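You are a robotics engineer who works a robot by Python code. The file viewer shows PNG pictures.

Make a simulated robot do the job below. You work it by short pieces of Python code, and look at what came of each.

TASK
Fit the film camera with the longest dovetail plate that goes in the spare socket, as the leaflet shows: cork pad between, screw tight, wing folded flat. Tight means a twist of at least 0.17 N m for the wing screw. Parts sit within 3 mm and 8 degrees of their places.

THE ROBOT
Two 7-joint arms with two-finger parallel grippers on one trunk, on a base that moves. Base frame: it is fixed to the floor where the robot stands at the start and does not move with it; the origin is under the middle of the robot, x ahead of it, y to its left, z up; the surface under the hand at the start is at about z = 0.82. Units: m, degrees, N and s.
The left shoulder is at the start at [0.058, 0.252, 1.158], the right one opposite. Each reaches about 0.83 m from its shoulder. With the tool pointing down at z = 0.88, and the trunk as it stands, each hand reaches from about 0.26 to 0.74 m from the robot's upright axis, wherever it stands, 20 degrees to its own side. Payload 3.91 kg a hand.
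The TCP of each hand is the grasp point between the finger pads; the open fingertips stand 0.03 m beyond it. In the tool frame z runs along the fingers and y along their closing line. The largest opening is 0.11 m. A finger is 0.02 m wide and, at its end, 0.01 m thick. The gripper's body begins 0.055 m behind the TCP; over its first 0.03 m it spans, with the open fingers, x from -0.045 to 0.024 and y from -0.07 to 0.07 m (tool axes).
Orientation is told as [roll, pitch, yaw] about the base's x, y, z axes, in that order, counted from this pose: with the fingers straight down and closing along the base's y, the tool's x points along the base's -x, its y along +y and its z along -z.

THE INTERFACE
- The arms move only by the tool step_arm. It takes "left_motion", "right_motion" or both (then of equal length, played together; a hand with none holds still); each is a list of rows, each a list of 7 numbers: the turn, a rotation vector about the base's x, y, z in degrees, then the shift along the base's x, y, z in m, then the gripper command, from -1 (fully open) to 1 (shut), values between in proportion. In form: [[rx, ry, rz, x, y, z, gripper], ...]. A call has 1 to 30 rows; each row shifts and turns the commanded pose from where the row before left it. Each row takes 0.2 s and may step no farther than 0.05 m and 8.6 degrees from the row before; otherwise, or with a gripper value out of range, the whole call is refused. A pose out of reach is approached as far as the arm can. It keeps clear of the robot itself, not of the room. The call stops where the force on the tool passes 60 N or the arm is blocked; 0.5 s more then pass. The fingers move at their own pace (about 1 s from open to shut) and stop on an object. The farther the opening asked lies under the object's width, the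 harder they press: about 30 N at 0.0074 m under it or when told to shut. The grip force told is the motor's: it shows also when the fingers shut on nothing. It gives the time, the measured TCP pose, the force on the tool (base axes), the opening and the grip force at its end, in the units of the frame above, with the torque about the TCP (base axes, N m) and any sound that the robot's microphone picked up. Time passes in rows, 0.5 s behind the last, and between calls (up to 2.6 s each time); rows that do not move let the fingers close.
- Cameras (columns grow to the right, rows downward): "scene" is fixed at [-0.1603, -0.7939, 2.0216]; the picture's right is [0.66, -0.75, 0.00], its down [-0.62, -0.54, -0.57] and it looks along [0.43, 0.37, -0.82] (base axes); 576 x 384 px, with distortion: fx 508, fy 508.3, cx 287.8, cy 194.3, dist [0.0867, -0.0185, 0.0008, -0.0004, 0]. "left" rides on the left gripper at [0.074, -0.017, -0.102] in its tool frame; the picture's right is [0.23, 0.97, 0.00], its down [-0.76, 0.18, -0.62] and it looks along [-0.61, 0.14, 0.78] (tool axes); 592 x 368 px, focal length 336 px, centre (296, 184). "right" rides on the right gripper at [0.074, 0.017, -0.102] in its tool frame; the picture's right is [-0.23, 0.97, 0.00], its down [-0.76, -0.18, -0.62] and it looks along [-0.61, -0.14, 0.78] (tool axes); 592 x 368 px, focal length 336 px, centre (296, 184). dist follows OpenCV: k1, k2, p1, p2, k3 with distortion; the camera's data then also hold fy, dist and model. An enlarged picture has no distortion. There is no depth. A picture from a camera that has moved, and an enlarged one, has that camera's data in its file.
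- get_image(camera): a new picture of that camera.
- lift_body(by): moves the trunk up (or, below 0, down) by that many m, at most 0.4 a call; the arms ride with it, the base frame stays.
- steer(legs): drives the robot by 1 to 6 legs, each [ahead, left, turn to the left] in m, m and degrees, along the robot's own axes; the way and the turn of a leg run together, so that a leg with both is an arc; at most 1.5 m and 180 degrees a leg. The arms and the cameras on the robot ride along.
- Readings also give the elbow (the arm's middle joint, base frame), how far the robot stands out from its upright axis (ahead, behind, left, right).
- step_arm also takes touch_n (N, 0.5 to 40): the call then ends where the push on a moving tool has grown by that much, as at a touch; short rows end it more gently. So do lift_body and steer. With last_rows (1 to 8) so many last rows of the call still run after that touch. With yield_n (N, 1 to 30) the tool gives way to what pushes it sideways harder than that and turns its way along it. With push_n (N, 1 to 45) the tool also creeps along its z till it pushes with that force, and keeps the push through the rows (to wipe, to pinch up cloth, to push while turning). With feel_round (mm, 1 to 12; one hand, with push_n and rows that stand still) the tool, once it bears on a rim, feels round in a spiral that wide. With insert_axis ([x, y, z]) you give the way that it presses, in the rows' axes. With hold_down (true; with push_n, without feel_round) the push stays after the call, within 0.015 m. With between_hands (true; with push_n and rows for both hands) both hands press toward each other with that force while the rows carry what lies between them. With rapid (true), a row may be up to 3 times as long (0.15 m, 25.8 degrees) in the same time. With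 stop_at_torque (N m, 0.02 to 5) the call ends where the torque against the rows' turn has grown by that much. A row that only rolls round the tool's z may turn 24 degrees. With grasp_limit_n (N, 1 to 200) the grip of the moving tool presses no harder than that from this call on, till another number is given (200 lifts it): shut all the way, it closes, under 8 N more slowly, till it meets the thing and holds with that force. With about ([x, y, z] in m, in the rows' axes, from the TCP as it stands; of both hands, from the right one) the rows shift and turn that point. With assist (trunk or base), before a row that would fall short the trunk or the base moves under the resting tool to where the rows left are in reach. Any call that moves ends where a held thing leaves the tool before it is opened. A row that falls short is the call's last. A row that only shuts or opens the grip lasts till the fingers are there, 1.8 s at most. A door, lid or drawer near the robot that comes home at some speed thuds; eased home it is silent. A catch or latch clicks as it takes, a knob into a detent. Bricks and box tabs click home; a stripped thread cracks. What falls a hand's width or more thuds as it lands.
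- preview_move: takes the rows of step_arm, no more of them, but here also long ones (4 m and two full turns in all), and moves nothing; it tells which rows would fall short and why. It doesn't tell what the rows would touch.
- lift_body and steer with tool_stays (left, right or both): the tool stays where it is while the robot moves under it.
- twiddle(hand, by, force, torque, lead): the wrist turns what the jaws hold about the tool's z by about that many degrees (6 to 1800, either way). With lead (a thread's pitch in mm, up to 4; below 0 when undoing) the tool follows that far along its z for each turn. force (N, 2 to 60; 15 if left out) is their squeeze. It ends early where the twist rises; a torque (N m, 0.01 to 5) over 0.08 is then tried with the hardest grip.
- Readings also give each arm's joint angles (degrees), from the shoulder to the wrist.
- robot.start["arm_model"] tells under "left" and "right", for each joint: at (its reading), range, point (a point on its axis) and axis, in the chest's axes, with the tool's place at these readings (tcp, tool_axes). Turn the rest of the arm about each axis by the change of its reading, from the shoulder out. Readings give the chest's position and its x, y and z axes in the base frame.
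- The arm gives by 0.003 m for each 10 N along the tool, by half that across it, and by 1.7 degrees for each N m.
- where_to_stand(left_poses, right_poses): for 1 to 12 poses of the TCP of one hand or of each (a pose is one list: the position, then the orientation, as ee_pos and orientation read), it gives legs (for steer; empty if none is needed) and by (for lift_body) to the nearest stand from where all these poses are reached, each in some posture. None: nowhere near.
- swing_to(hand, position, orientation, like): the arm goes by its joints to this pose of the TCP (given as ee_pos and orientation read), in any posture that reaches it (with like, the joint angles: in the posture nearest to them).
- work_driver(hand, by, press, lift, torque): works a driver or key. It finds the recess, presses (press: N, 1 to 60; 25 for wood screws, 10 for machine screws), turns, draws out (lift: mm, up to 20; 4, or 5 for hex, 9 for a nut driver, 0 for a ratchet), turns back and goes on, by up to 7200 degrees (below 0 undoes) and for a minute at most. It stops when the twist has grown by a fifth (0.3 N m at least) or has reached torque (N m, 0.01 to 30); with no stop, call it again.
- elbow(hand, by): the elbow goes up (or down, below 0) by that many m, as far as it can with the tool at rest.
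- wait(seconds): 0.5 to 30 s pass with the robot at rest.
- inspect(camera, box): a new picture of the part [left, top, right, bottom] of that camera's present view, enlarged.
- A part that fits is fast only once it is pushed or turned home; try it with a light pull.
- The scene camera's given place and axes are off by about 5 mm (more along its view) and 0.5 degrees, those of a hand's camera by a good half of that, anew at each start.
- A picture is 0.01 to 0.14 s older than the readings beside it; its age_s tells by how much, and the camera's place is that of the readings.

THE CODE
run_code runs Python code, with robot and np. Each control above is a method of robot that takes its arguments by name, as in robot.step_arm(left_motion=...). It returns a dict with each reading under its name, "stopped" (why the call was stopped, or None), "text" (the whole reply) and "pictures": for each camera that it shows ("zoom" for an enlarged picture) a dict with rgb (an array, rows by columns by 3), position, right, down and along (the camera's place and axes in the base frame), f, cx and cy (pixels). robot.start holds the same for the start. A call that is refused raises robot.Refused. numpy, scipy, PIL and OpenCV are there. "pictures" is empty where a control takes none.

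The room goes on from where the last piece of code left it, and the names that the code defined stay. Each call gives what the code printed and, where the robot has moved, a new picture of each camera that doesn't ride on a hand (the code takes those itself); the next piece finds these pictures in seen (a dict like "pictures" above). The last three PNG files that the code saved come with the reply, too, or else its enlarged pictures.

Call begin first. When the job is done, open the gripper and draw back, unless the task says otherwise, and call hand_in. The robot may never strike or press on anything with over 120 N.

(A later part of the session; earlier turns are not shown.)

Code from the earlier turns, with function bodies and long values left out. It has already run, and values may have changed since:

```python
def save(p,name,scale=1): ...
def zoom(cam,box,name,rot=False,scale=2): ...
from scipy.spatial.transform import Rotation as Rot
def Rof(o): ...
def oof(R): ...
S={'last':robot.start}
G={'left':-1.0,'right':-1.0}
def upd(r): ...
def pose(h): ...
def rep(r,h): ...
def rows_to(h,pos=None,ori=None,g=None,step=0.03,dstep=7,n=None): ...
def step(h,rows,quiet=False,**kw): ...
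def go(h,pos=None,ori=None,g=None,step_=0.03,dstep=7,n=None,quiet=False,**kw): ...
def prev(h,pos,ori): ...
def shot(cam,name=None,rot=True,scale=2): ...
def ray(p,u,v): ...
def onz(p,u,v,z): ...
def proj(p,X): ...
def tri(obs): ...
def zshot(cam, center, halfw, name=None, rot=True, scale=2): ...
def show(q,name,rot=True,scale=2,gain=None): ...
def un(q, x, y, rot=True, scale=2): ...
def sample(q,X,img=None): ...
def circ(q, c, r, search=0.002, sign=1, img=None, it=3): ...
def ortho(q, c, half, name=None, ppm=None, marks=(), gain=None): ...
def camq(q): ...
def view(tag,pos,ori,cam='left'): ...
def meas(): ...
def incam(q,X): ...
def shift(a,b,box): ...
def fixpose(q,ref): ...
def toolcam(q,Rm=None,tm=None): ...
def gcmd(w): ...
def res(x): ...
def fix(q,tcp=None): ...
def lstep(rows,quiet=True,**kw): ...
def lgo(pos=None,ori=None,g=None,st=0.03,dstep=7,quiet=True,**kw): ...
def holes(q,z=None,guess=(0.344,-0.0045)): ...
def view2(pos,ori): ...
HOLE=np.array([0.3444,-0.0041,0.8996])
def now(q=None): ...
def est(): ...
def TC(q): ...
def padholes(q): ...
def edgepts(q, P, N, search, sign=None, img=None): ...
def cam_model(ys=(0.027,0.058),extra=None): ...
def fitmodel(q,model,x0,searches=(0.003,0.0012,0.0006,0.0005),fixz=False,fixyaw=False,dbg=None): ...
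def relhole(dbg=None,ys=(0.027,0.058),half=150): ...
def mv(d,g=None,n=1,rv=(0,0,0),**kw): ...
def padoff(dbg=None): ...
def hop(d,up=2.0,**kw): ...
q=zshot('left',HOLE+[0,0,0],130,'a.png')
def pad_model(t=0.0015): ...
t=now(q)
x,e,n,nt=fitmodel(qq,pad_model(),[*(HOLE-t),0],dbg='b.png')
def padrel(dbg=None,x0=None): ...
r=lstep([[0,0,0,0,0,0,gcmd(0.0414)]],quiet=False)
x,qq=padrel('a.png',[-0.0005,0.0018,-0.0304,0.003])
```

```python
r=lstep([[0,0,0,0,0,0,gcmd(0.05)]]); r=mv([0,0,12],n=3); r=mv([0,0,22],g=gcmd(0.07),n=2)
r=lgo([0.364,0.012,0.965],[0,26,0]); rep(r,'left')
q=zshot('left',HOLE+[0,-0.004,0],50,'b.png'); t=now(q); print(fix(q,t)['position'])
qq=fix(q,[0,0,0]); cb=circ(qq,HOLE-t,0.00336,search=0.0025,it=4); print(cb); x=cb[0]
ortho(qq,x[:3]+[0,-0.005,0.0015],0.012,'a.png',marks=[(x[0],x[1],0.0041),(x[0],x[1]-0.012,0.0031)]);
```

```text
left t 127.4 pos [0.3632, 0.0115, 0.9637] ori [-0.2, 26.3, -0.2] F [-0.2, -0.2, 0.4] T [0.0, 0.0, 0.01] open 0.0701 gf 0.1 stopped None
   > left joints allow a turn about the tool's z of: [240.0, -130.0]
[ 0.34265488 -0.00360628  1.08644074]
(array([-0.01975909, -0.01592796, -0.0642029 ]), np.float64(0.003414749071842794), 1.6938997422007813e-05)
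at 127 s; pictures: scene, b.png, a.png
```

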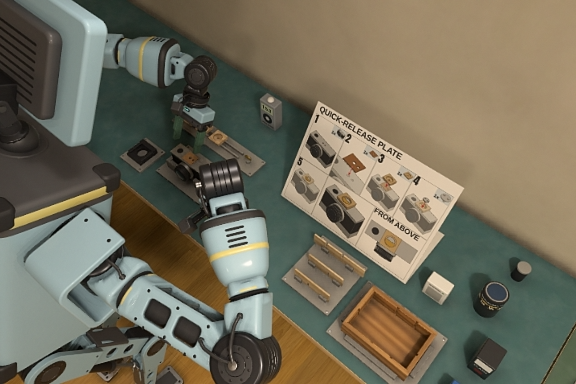

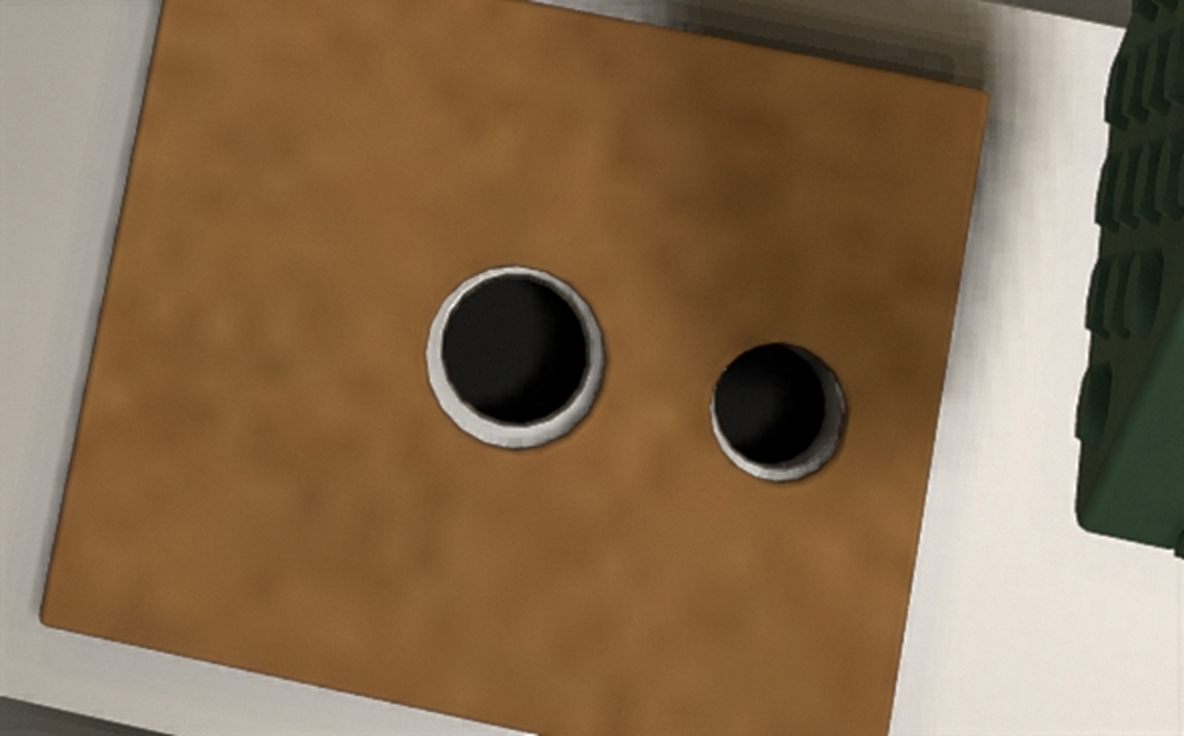

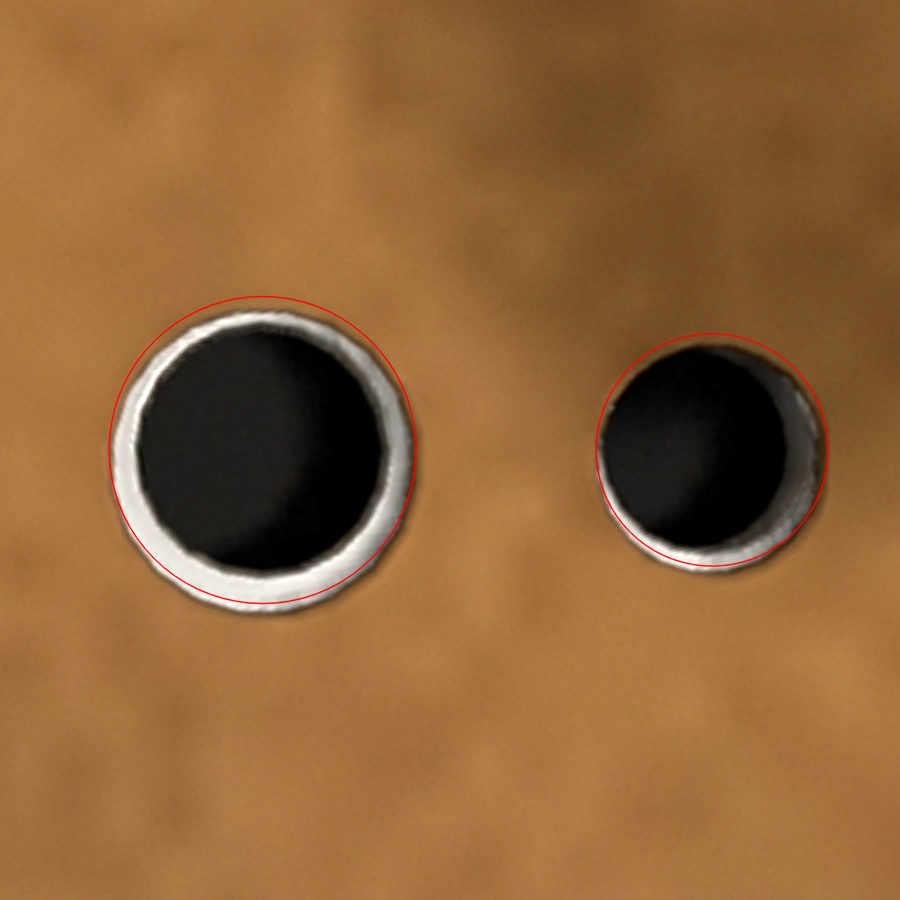

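```python
r=lgo([0.42,0.03,0.97],[0,0,0],g=gcmd(0.052))
r=lgo([0.480,0.030,0.90],[0,0,0]); rep(r,'left')
q=zshot('left',[0.480,0.030,0.846],120,'a.png'); t=now(q); qq=fix(q,t)
print(circ(qq,[0.480,0.030,0.846],0.0145,search=0.003,it=4),t)
for o_ in ([0,-50,90],[0,-45,75],[0,-45,60]):
    prev('right',[0.335,-0.17,0.945],o_)
```

```text
left t 130.0 pos [0.4793, 0.029, 0.9] ori [0.1, -0.1, 0.0] F [-0.1, -0.3, 1.0] T [-0.01, 0.02, -0.02] open 0.0518 gf 0.1 stopped None
   > left joints allow a turn about the tool's z of: [220.0, -120.0]
(array([0.48038967, 0.03209081, 0.846     ]), np.float64(0.014623764432809), 3.1711082835716824e-05) [0.47996296 0.02999025 0.89965247]
right hand would fall short: row 7, 8, 9, 10, 11, 12 (row 7: joint 7 at its end (1 is at the shoulder); short by 0.011 m and 4.0 degrees; another posture of the arm reaches the last pose; with assist the robot looks for a place from which the rows are in reach)
right hand would fall short: row 8, 9, 10, 11 (row 8: joint 7 at its end (1 is at the shoulder); short by 0.005 m and 2.0 degrees; another posture of the arm reaches the last pose; with assist the robot looks for a place from which the rows are in reach)
every row is in reach
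at 130 s; pictures: scene, a.png
```

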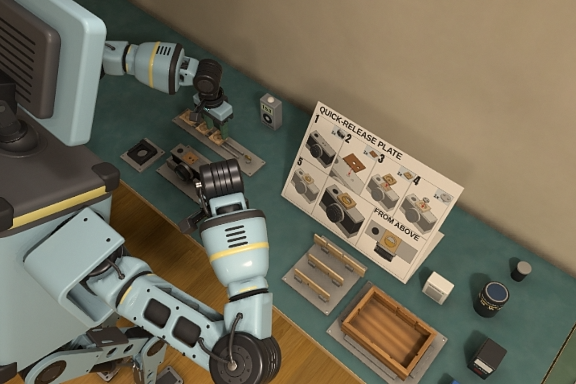

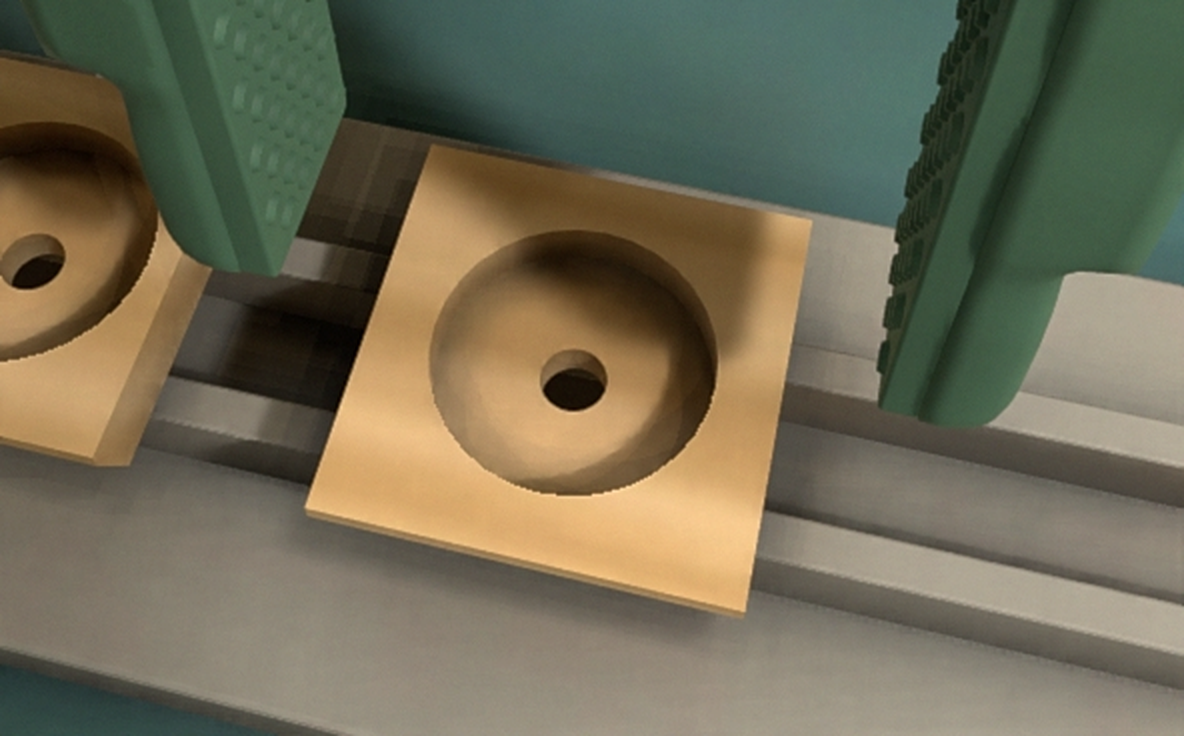

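```python
def plate_model(r=0.0146,w=0.021):
    P=[];N=[]
    for th in np.linspace(0,2*np.pi,40,endpoint=False):
        n=np.array([np.cos(th),np.sin(th),0]); P.append(n*r); N.append(n)
    for u in np.linspace(-0.018,0.018,10):
        P+= [[w,u,0],[u,w,0],[u,-w,0],[-w,u,0]]; N+=[[1,0,0],[0,1,0],[0,-1,0],[-1,0,0]]
    return np.array(P),np.array(N,float),None
def platerel(c,dbg=None,x0=None,half=110):
    q=zshot('left',c,half); t=now(q); qq=fix(q,[0,0,0])
    x,e,n,nt=fitmodel(qq,plate_model(),[*(np.array(c)-t),0] if x0 is None else x0,dbg=dbg); print('plate',(x[:3]*1e3).round(2),np.degrees(x[3]).round(2),round(e,2),n,nt,S['last']['left_force'],S['last']['left_opening'],t.round(4)); return x,qq
r=mv([0.3,1.8,-16],n=2); x,qq=platerel([0.4804,0.0318,0.846])
r=mv([x[0]*1e3,x[1]*1e3,x[2]*1e3+23],n=4,touch_n=4); x,qq=platerel([0.4804,0.0318,0.846],'a.png')
```

```text
plate [ -1.15   0.35 -36.32] 0.1 0.45 45 80 [0.8, -0.6, 0.6] 0.0518 [0.4811 0.0296 0.8841]
plate [ -0.42  -0.63 -22.29] 0.13 0.53 42 80 [0.0, -0.1, -0.1] 0.0518 [0.4799 0.0314 0.8699]
at 132 s; pictures: scene, a.png
```

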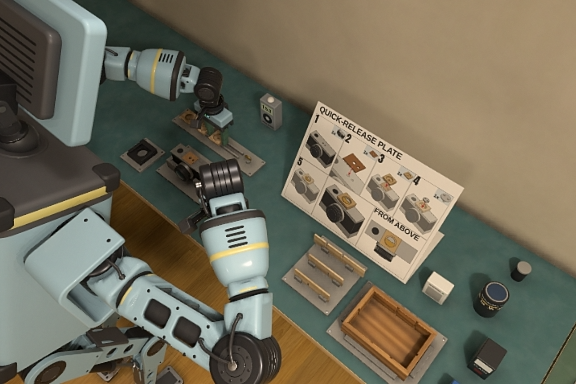

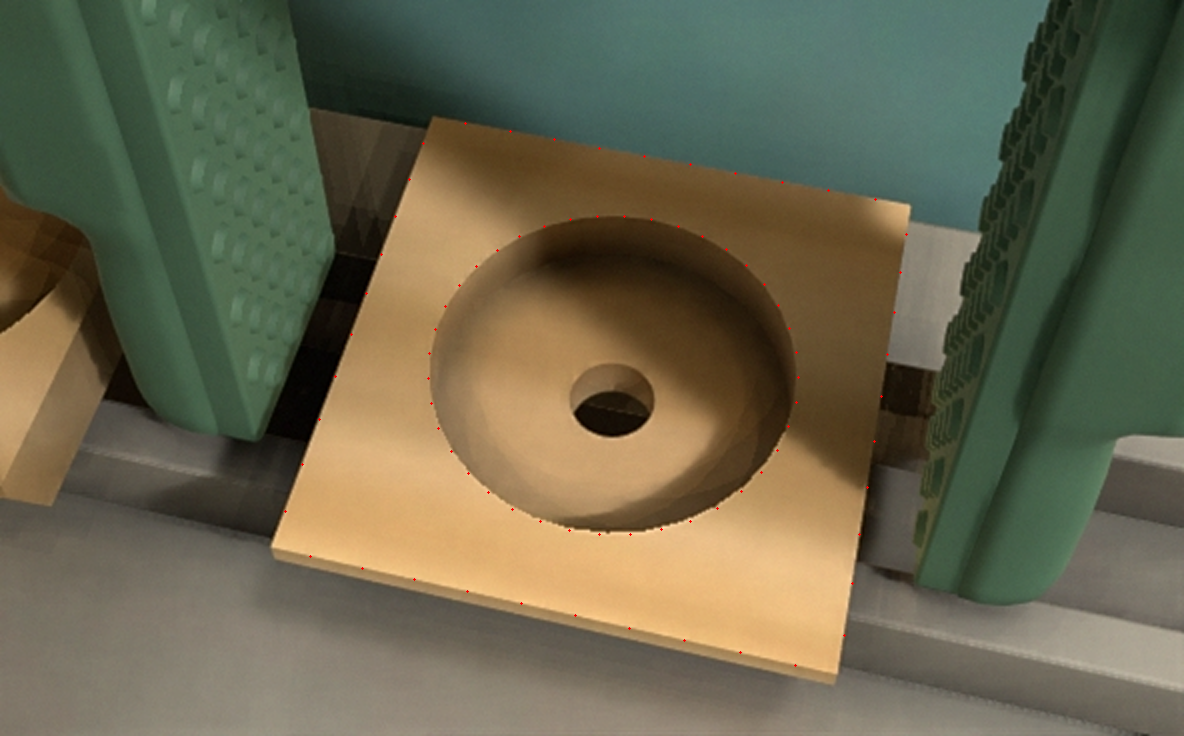

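```python
print(circ(qq,x[:3],0.0145,search=0.001))
r=lstep([[0,0,0,0,0,0,1]],grasp_limit_n=20); r=lstep([[0,0,0,0,0,0,1]]*2,quiet=False)
r=mv([0,0,10],n=4,quiet=False); r=mv([0,0,75],n=4)
r=lgo([0.3444,-0.0041,0.955],[0,0,0]); rep(r,'left')
prev('right',[0.25,-0.22,1.02],[0,-45,55])
```

```text
(array([-0.0004045 , -0.00062331, -0.02229158]), np.float64(0.014423889665908048), 1.8883362570081517e-05)
left t 133.2 pos [0.4801, 0.0316, 0.8709] ori [-0.2, 0.1, 0.1] F [0.0, -0.2, -0.6] T [-0.02, 0.03, 0.03] open 0.0413 gf 17.4 stopped None
   > left joints allow a turn about the tool's z of: [220.0, -120.0]
left t 134.3 pos [0.4805, 0.0304, 0.8815] ori [-0.2, 0.1, 0.1] F [0.7, 0.4, -0.4] T [-0.03, 0.0, -0.01] open 0.0413 gf 18.1 stopped None
   > left joints allow a turn about the tool's z of: [220.0, -120.0]
left t 137.1 pos [0.343, -0.0046, 0.9561] ori [-0.2, 0.0, 0.1] F [0.0, -0.7, -0.5] T [0.01, -0.04, 0.0] open 0.0413 gf 18.2 stopped None
   > left joints allow a turn about the tool's z of: [250.0, -90.0]
right hand would fall short: row 3, 4, 5, 6, 7, 8, 9 (row 3: joint 4 at its end (1 is at the shoulder); short by 0.015 m and 6.0 degrees; the last pose is in reach with the trunk moved by 0.05 m; with assist the robot looks for a place from which the rows are in reach)
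at 137 s; pictures: scene
```

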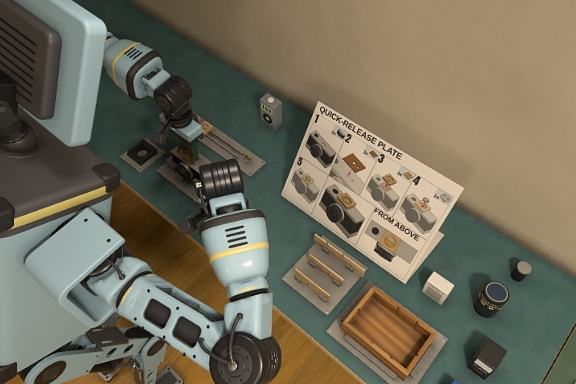

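```python
def prev2(h,wps):
    p,o=pose(h); rows=[]
    for P_,O_ in wps:
        rv=Rot.from_matrix(Rof(O_)@Rof(o).T).as_rotvec(degrees=True); d=np.array(P_)-p
        n=max(1,int(np.ceil(np.linalg.norm(d)/0.045)),int(np.ceil(np.linalg.norm(rv)/8)))
        rows+=[[*map(float,rv/n),*map(float,d/n),G[h]]]*n; p=np.array(P_); o=O_
    print(len(rows),robot.preview_move(**{h+'_motion':rows})['text'])
prev2('right',[([0.30,-0.22,1.0],[0,-40,45]),([0.29,-0.15,0.935],[0,-50,60])])
prev2('right',[([0.30,-0.22,1.0],[0,-40,45]),([0.30,-0.15,0.935],[0,-50,70])])
prev2('right',[([0.30,-0.22,1.0],[0,-40,45]),([0.28,-0.14,0.935],[0,-45,55])])
```

```text
11 right hand would fall short: row 4 (row 4: joint 4 at its end (1 is at the shoulder); short by 0.009 m and 3.0 degrees; another posture of the arm reaches the last pose; with assist the robot looks for a place from which the rows are in reach)
12 right hand would fall short: row 4 (row 4: joint 4 at its end (1 is at the shoulder); short by 0.009 m and 3.0 degrees; another posture of the arm reaches the last pose; with assist the robot looks for a place from which the rows are in reach)
11 right hand would fall short: row 4 (row 4: joint 4 at its end (1 is at the shoulder); short by 0.009 m and 3.0 degrees; another posture of the arm reaches the last pose; with assist the robot looks for a place from which the rows are in reach)
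at 137 s; pictures: scene
```

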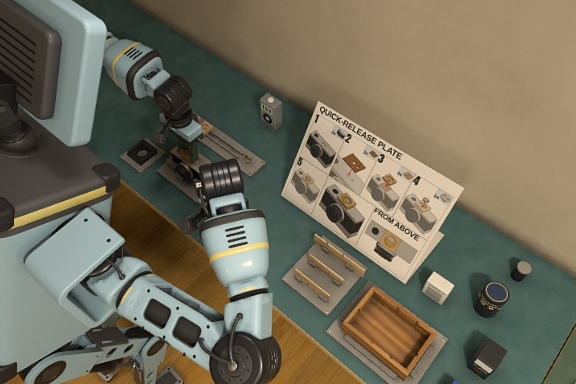

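```python
prev2('right',[([0.28,-0.30,1.02],[0,-5,10]),([0.31,-0.22,0.98],[0,-35,45]),([0.30,-0.15,0.935],[0,-50,65])])
```

```text
14 every row is in reach
at 137 s; pictures: scene
```

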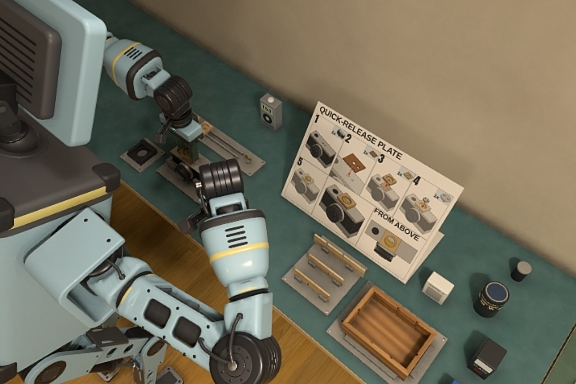

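```python
sc=seen['scene']; print([onz(sc,u,v,0.82).round(3) for u,v in [(283,195),(404,284),(315,238),(365,268)]])
r=go('right',[0.28,-0.30,1.02],[0,-5,10]); r=go('right',[0.31,-0.22,0.98],[0,-35,45]); print(r['right_elbow'])
r=go('right',[0.30,-0.15,0.935],[0,-50,65],step_=0.02); print(r['right_elbow'])
p=shot('right','a.png'); print(p['position'],p['along'])
q=zshot('right',[0.3444,-0.004,0.915],70,'b.png')
```

```text
[array([ 0.45 , -0.244,  0.82 ]), array([ 0.446, -0.66 ,  0.82 ]), array([ 0.401, -0.403,  0.82 ]), array([ 0.418, -0.558,  0.82 ])]
right t 138.6 pos [0.2796, -0.3002, 1.0206] ori [0.3, -4.9, 9.9] F [-0.2, -0.1, -0.8] T [0.02, 0.0, -0.02] open 0.11 gf 0.0 stopped None
   > right joints allow a turn about the tool's z of: [300.0, -40.0]
right t 141.0 pos [0.3099, -0.2205, 0.9798] ori [-0.3, -35.2, 45.1] F [-0.2, 0.1, 0.3] T [0.05, 0.01, 0.0] open 0.11 gf 0.0 stopped None
   > right joints allow a turn about the tool's z of: [330.0, -10.0]
[0.0737, -0.5598, 1.1225]
right t 142.6 pos [0.2996, -0.1504, 0.9334] ori [0.1, -49.9, 65.0] F [-0.6, -0.4, -0.2] T [0.01, -0.02, -0.02] open 0.11 gf 0.0 stopped None
   > right joints allow a turn about the tool's z of: [350.0, -50.0]
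[0.1029, -0.5473, 1.1398]
[ 0.2336 -0.2571  0.9455] [ 0.5431  0.8387 -0.0415]
at 143 s; pictures: scene, a.png, b.png
```

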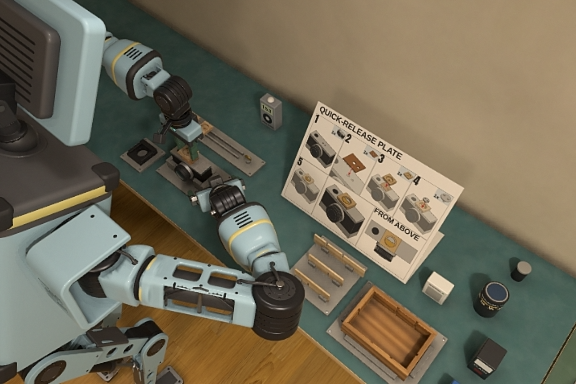

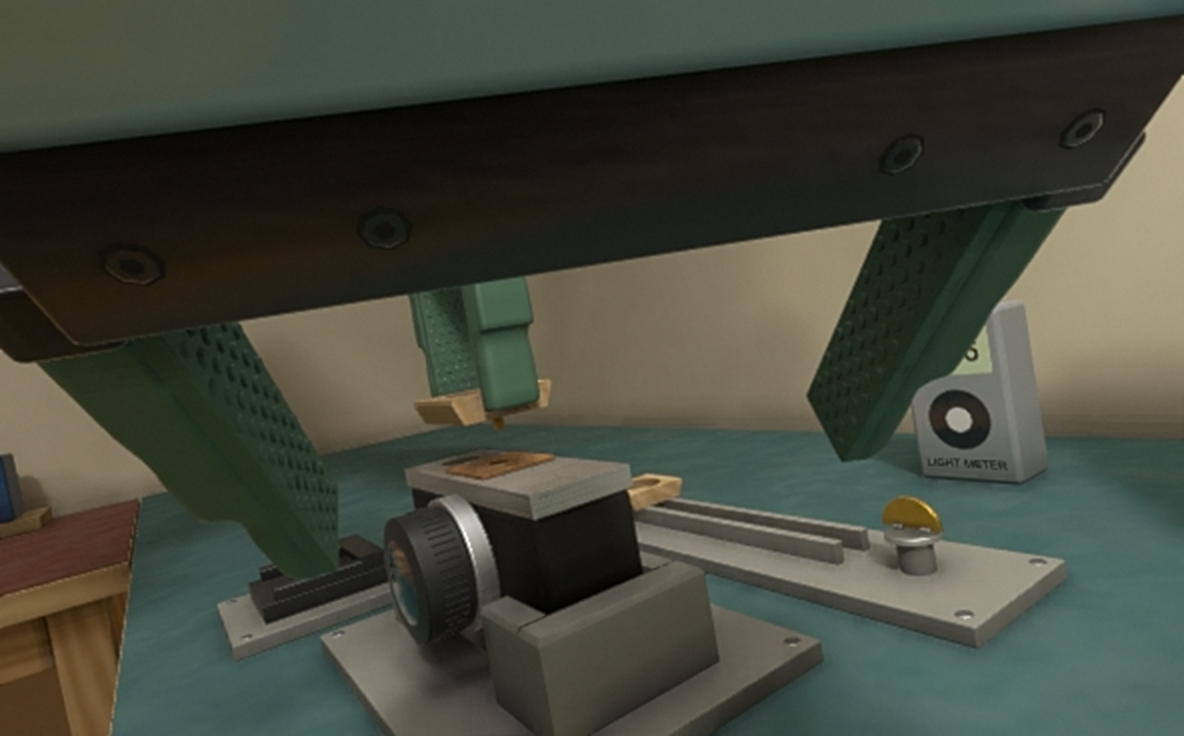

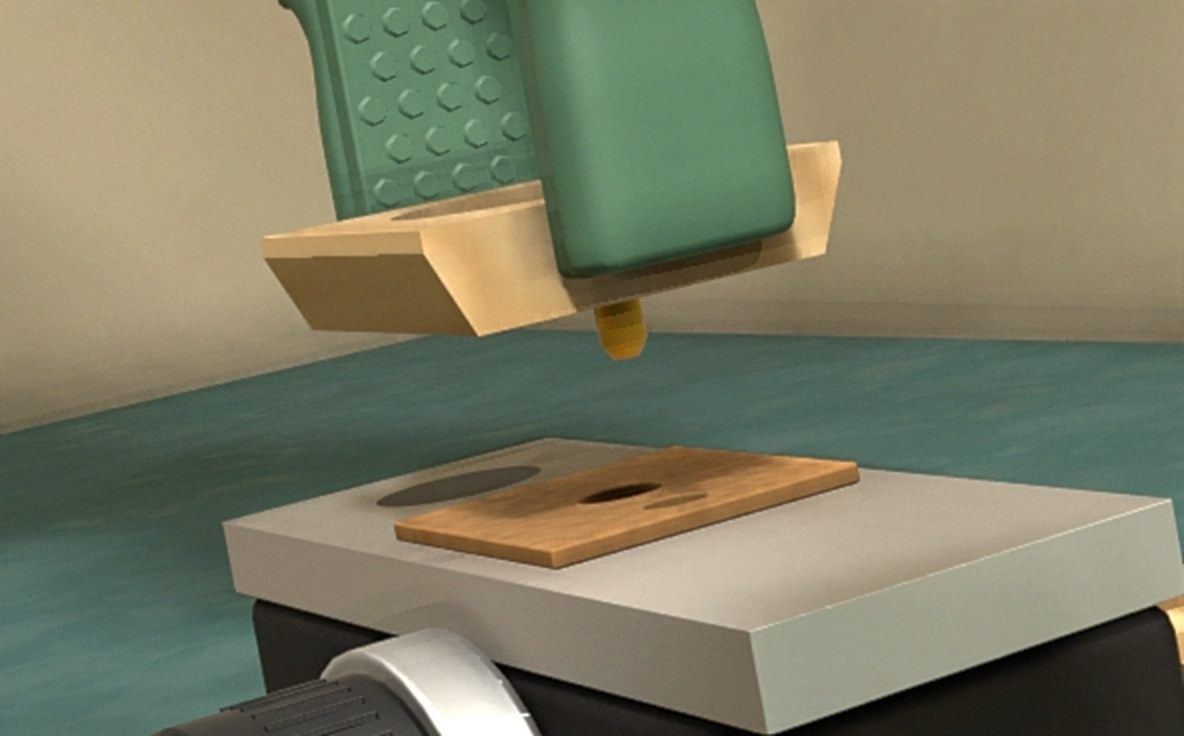

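```python
r=lgo([0.3444,-0.0041,0.944],[0,0,0],st=0.006); rep(r,'left')
def plate_model(r=0.01443,w=0.021):
    P=[];N=[]
    for th in np.linspace(0,2*np.pi,40,endpoint=False):
        n=np.array([np.cos(th),np.sin(th),0]); P.append(n*r); N.append(n)
    for u in np.linspace(-0.018,0.018,10):
        P+= [[w,u,0],[u,w,0],[u,-w,0]]; N+=[[1,0,0],[0,1,0],[0,-1,0]]
    return np.array(P),np.array(N,float),None
xp,qq=platerel(est()+[0,0,-0.0223],'a.png',x0=[-0.0004,0,-0.0223,0])
PLT=qq['Rt'].T@xp[:3]; print(PLT)
p=shot('left','b.png')
```

```text
left t 143.5 pos [0.3446, -0.0033, 0.9447] ori [-0.2, 0.0, 0.0] F [-0.4, -0.4, 0.1] T [-0.05, -0.02, 0.0] open 0.0413 gf 17.7 stopped None
   > left joints allow a turn about the tool's z of: [250.0, -90.0]
plate [ -0.6   -0.16 -23.  ] 0.04 0.17 61 70 [-0.4, -0.4, 0.1] 0.0413 [ 0.3442 -0.0035  0.944 ]
[ 6.37703441e-04 -8.97345458e-05  2.29973707e-02]
at 143 s; pictures: scene, a.png, b.png
```

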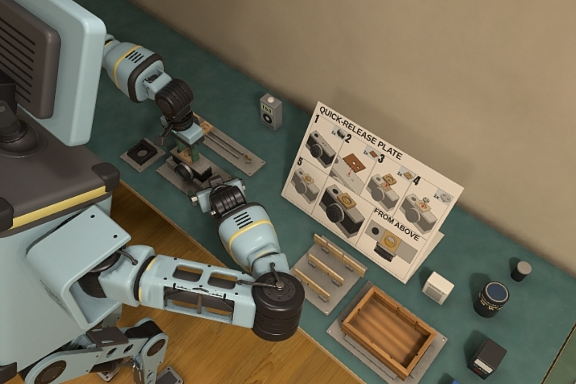

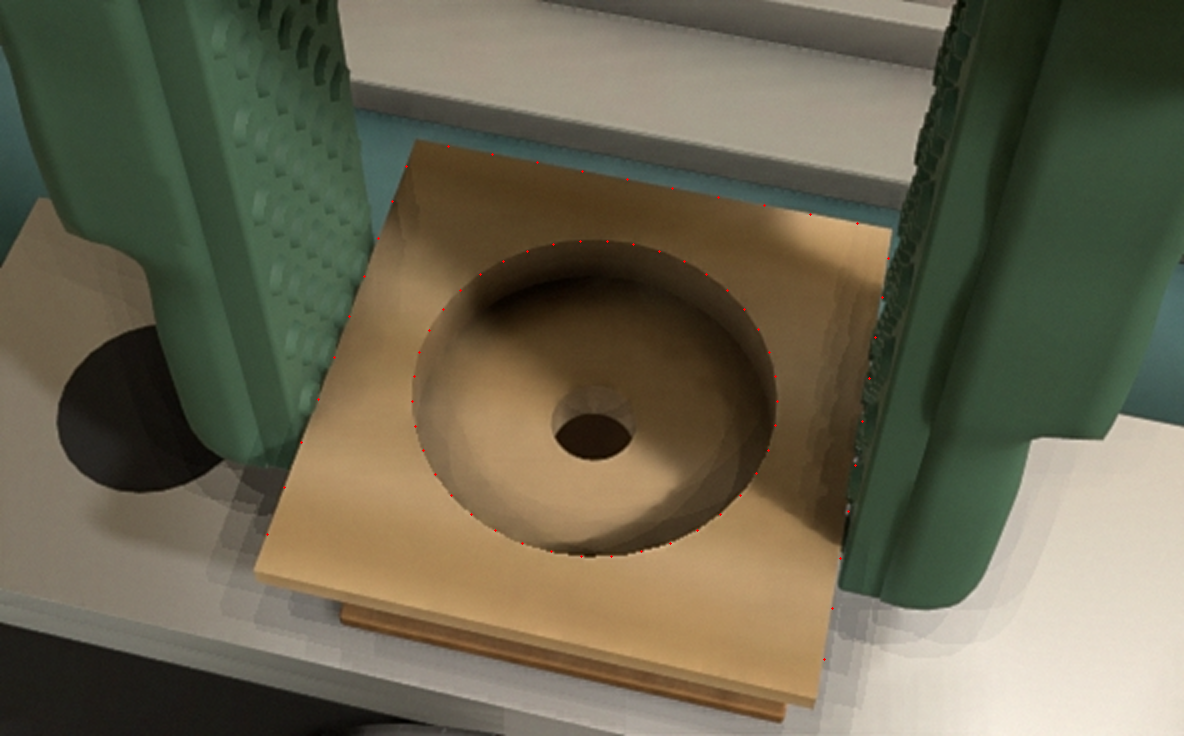

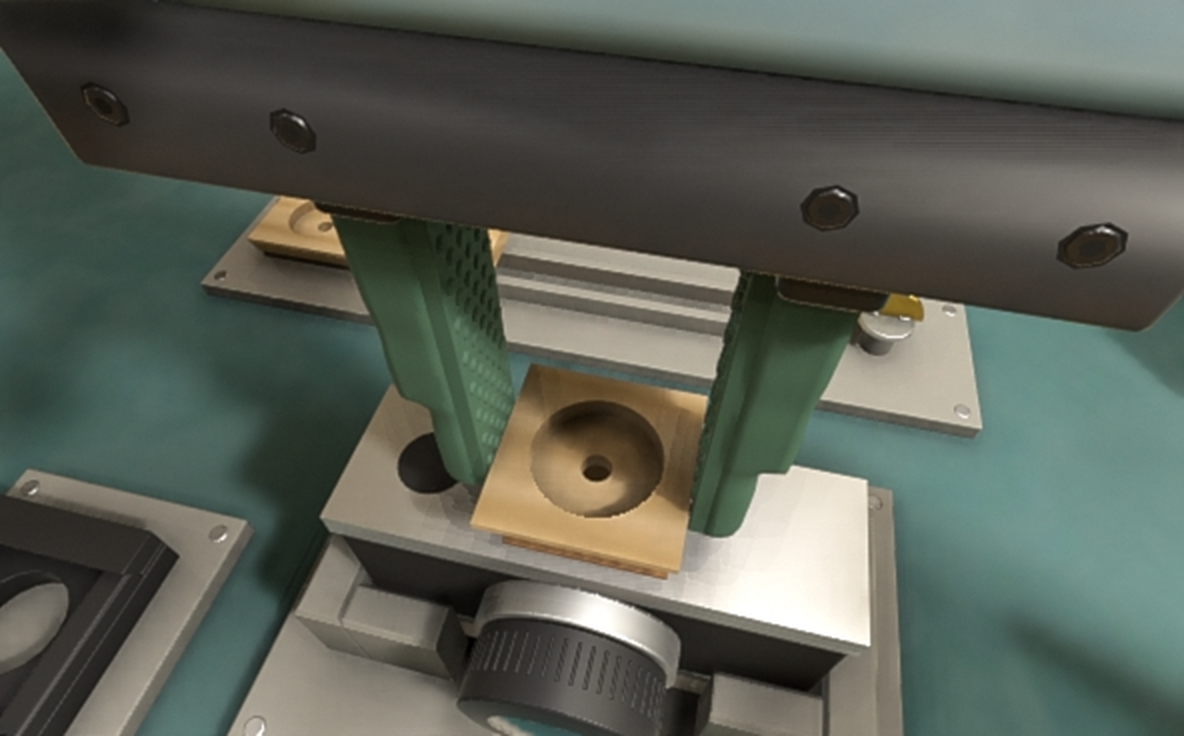

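```python
Pm,Nm,_=plate_model()
x1=fitmodel(qq,(Pm[40:],Nm[40:],None),xp,searches=(0.0006,0.0005)); print('edges',(x1[0]*1e3).round(2),x1[1:]); print(circ(qq,x1[0][:3],0.0145,search=0.0006))
def cam_model0():
    P=[];N=[]
    for th in np.linspace(np.radians(50),np.radians(225),20):
        n=np.array([np.cos(th),np.sin(th),0]); P.append(np.array([0,0.04201,0])+n*0.00891); N.append(n)
    for y in np.linspace(-0.058,0.058,24): P.append([-0.01997,y,0]); N.append([-1,0,0])
    for y in np.linspace(-0.060,-0.046,8): P.append([0.01997,y,0]); N.append([1,0,0])
    for xx in np.linspace(-0.017,0.015,10):
        P.append([xx,0.06242,0]); N.append([0,1,0]); P.append([xx,-0.06242,0]); N.append([0,-1,0])
    return np.array(P),np.array(N,float),None
def relhole0(dbg=None):
    q=zshot('left',HOLE+[0,-0.007,0],158); qq=fix(q,[0,0,0]); t=now(q)
    x,e,n,nt=fitmodel(qq,cam_model0(),[*(HOLE-t),0],dbg=dbg,searches=(0.002,0.0012,0.0006,0.0005))
    return x,e,n,nt,qq,t
x,e,n,nt,q3,t=relhole0('a.png'); print((x*1e3).round(2),e,n,nt,t,'plate-hole',((q3['Rt']@PLT-x[:3])*1e3).round(2))
qr=zshot('right',[0.3444,-0.010,0.908],50,'b.png')
```

```text
edges [ -0.52  -0.18 -23.05   1.13] (0.1273039531625179, 22, 30)
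(array([-0.00057354, -0.00013167, -0.02305004]), np.float64(0.01444047168808357), 2.6294958756633603e-05)
[  0.58  -0.63 -44.31  -1.23] 0.1832304131156869 71 72 [ 0.34419311 -0.00346948  0.94403968] plate-hole [-1.18  0.47 21.31]
at 143 s; pictures: a.png, b.png
```

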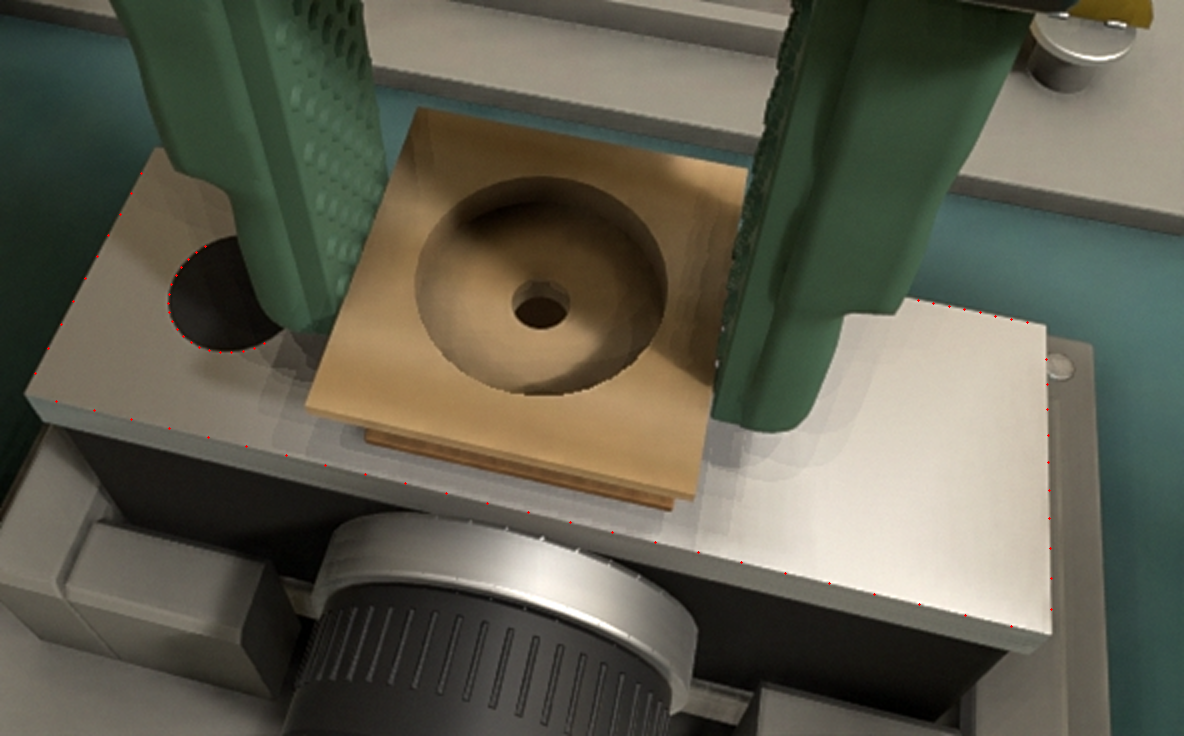

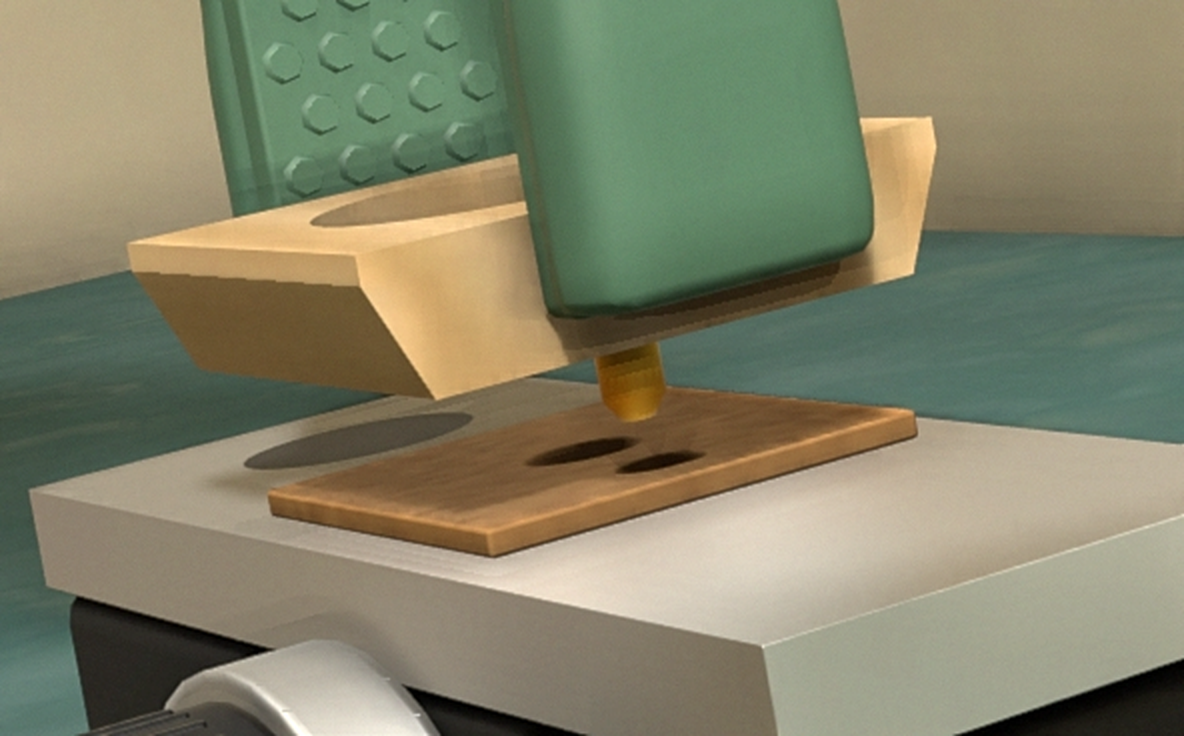

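```python
def pltoff(dbg=None):
    x,e,n,nt,q3,t=relhole0(dbg); o=(q3['Rt']@PLT-x[:3])*1e3
    print('yaw',np.degrees(x[3]).round(2),round(e,2),n,'plate-hole',o.round(2),S['last']['left_force'],S['last']['left_ft_torque'],S['last']['left_orientation']); return o
r=mv([1.0,-0.4,-2.0],n=2); o=pltoff()
qr=zshot('right',[0.3444,-0.010,0.908],50,'b.png')
```

```text
yaw 0.11 0.2 68 plate-hole [ 0.28  0.71 20.36] [0.0, -0.5, -0.1] [0.0, 0.04, 0.05] [-0.2, 0.0, 0.0]
at 144 s; pictures: scene, b.png
```

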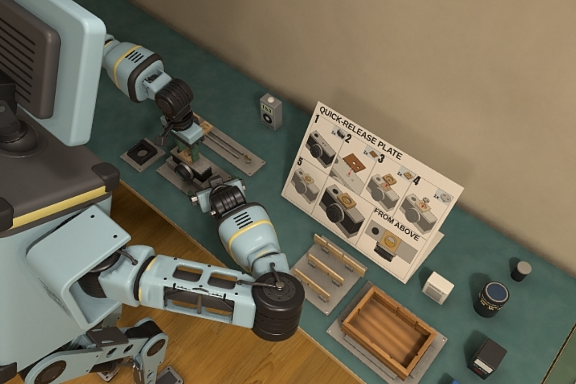

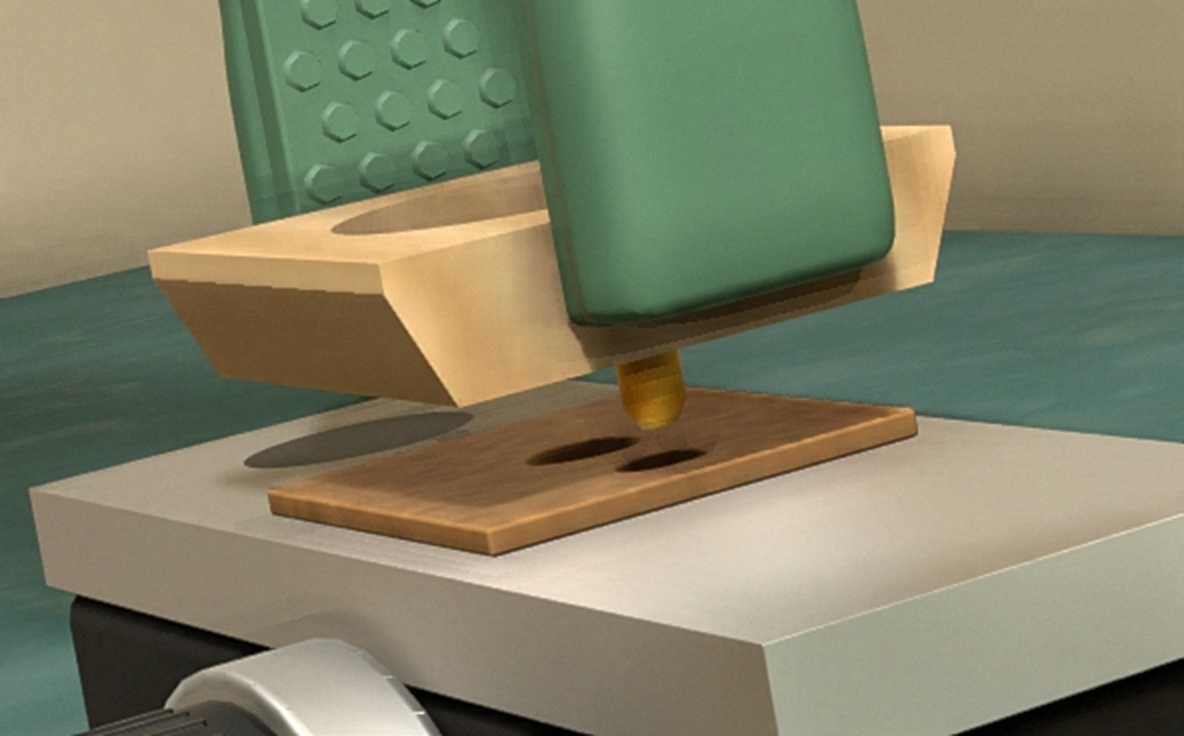

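```python
for dz in (-2.0,-2.0):
    r=mv([-0.5*o[0],-0.5*o[1],dz],n=2,touch_n=3); o=pltoff()
    if r['stopped']: break
qr=zshot('right',[0.3444,-0.010,0.908],50,'b.png')
```

```text
yaw 0.01 0.23 70 plate-hole [ 0.88 -0.14 18.  ] [0.4, 0.7, -0.3] [-0.04, 0.0, 0.01] [-0.2, 0.0, 0.0]
yaw 0.03 0.15 67 plate-hole [ 0.04 -0.11 15.31] [-0.4, 0.0, 0.7] [0.01, -0.03, 0.03] [-0.2, 0.0, 0.0]
at 145 s; pictures: scene, b.png
```

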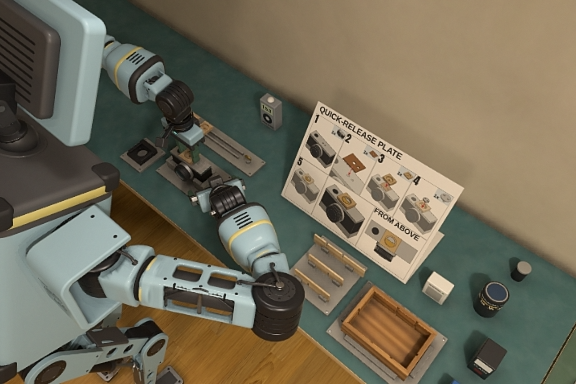

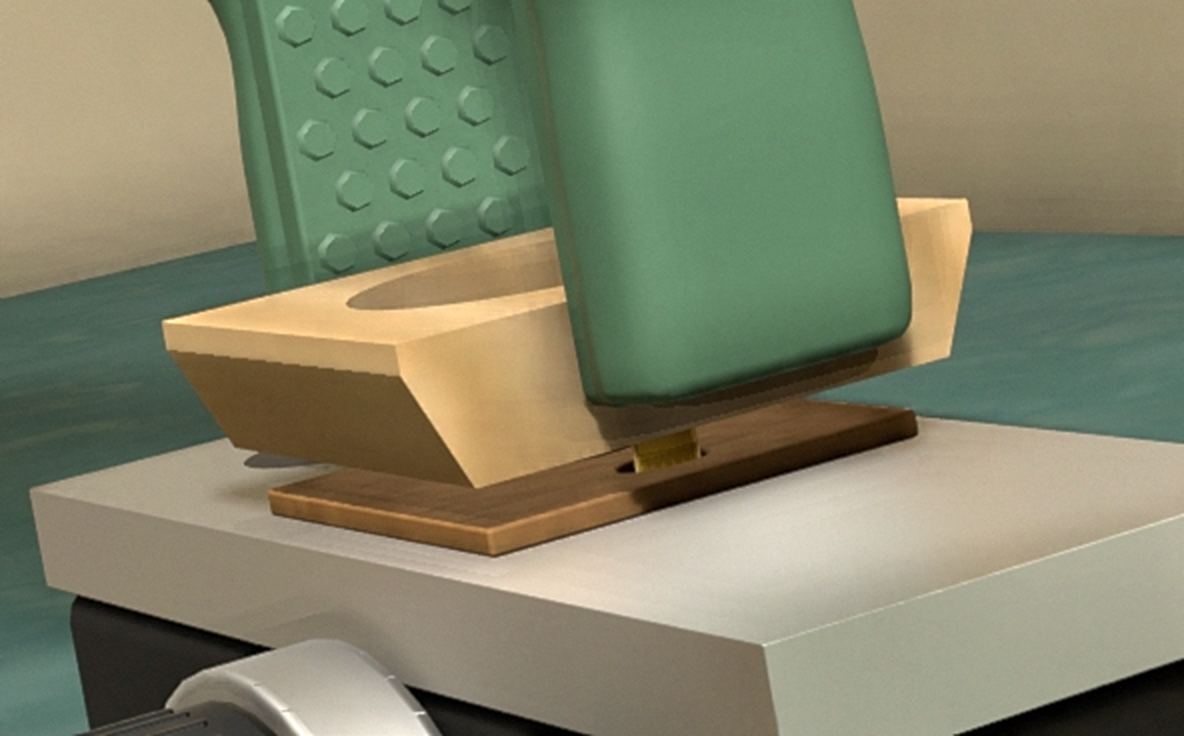

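```python
r=mv([0,0,-2.2],n=2,touch_n=3); o=pltoff()
r=mv([-0.4*o[0],-0.4*o[1],-(o[2]-11.4)],n=2,touch_n=3); o=pltoff()
qr=zshot('right',[0.3444,-0.010,0.908],50,'b.png')
q=zshot('left',HOLE+[0,0,0.006],50,'a.png')
```

```text
yaw 0.01 0.23 69 plate-hole [ 0.08 -0.16 13.3 ] [0.0, 0.3, -0.1] [-0.02, -0.03, 0.02] [-0.2, 0.0, 0.0]
yaw 0.04 0.19 69 plate-hole [ 0.15 -0.2  12.11] [0.6, 1.2, 1.7] [-0.03, 0.02, 0.0] [-0.2, 0.0, 0.0]
at 147 s; pictures: scene, b.png, a.png
```

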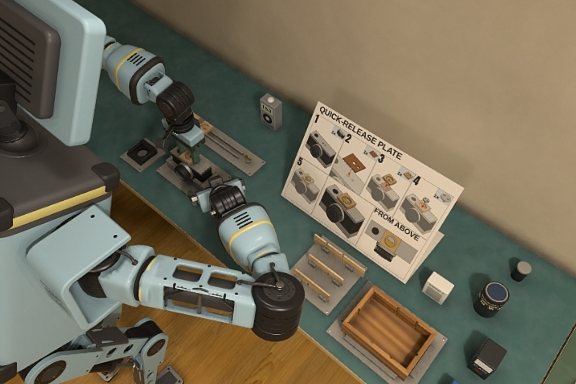

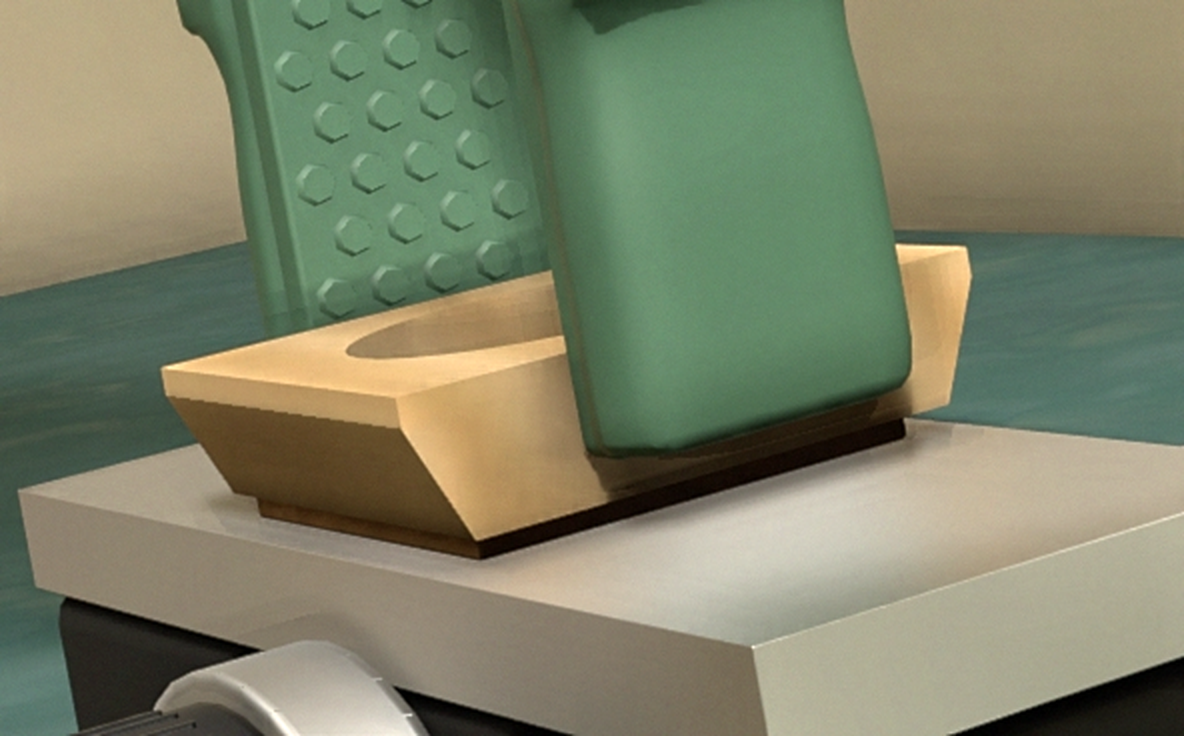

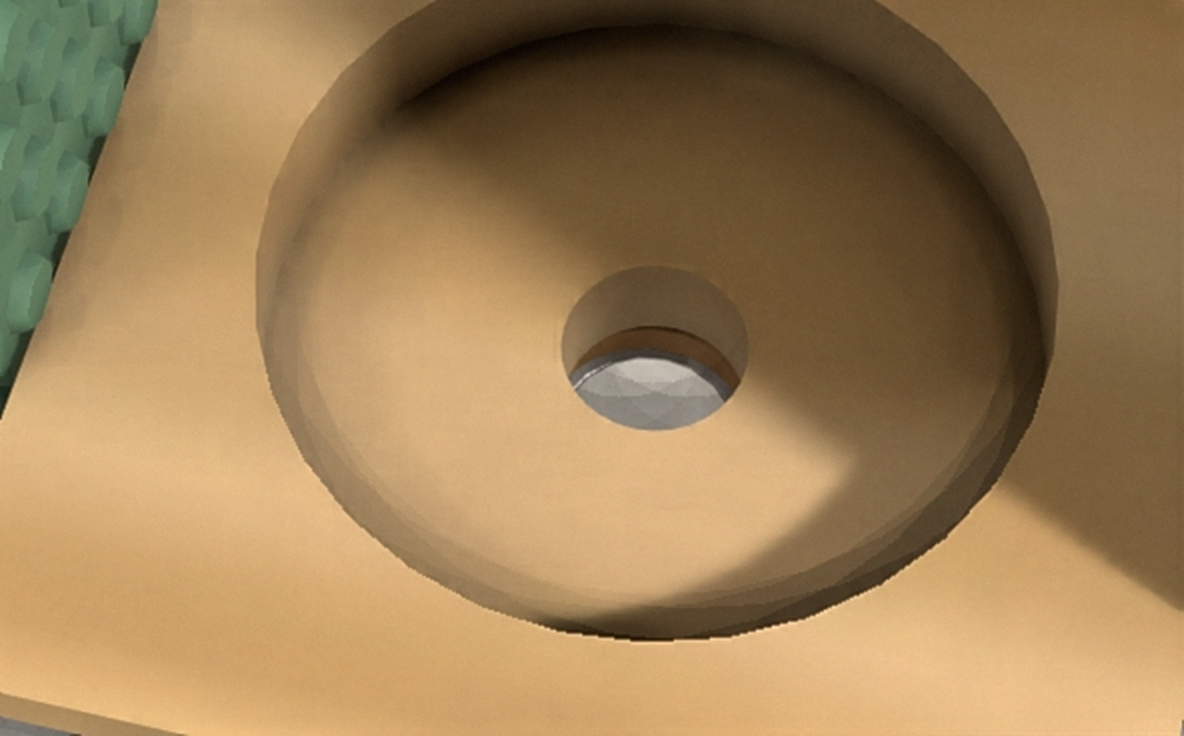

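```python
r=lstep([[0,0,0,0,0,0,gcmd(0.05)]],quiet=False); r=mv([0,0,15],n=3); r=mv([0,0,20],g=gcmd(0.075),n=2)
r=lgo([0.365,0.012,0.972],[0,26,0]); rep(r,'left')
q=zshot('left',HOLE+[0,0,0.006],50,'b.png'); t=now(q); print(fix(q,t)['position'])
qq=fix(q,[0,0,0]); 
ortho(qq,HOLE-t+[0,0,0.003],0.012,'a.png');
```

```text
left t 147.7 pos [0.3451, -0.0034, 0.9345] ori [0.1, -0.2, 0.0] F [0.7, -0.3, 0.2] T [0.0, 0.02, -0.01] open 0.0502 gf 0.1 stopped None
   > left joints allow a turn about the tool's z of: [250.0, -90.0]
left t 150.7 pos [0.3655, 0.0116, 0.9722] ori [-0.1, 26.5, -0.1] F [1.0, 0.0, 0.4] T [-0.02, 0.0, 0.01] open 0.0754 gf 0.1 stopped None
   > left joints allow a turn about the tool's z of: [240.0, -130.0]
[ 0.34529675 -0.00408077  1.09374638]
at 151 s; pictures: scene, b.png, a.png
```

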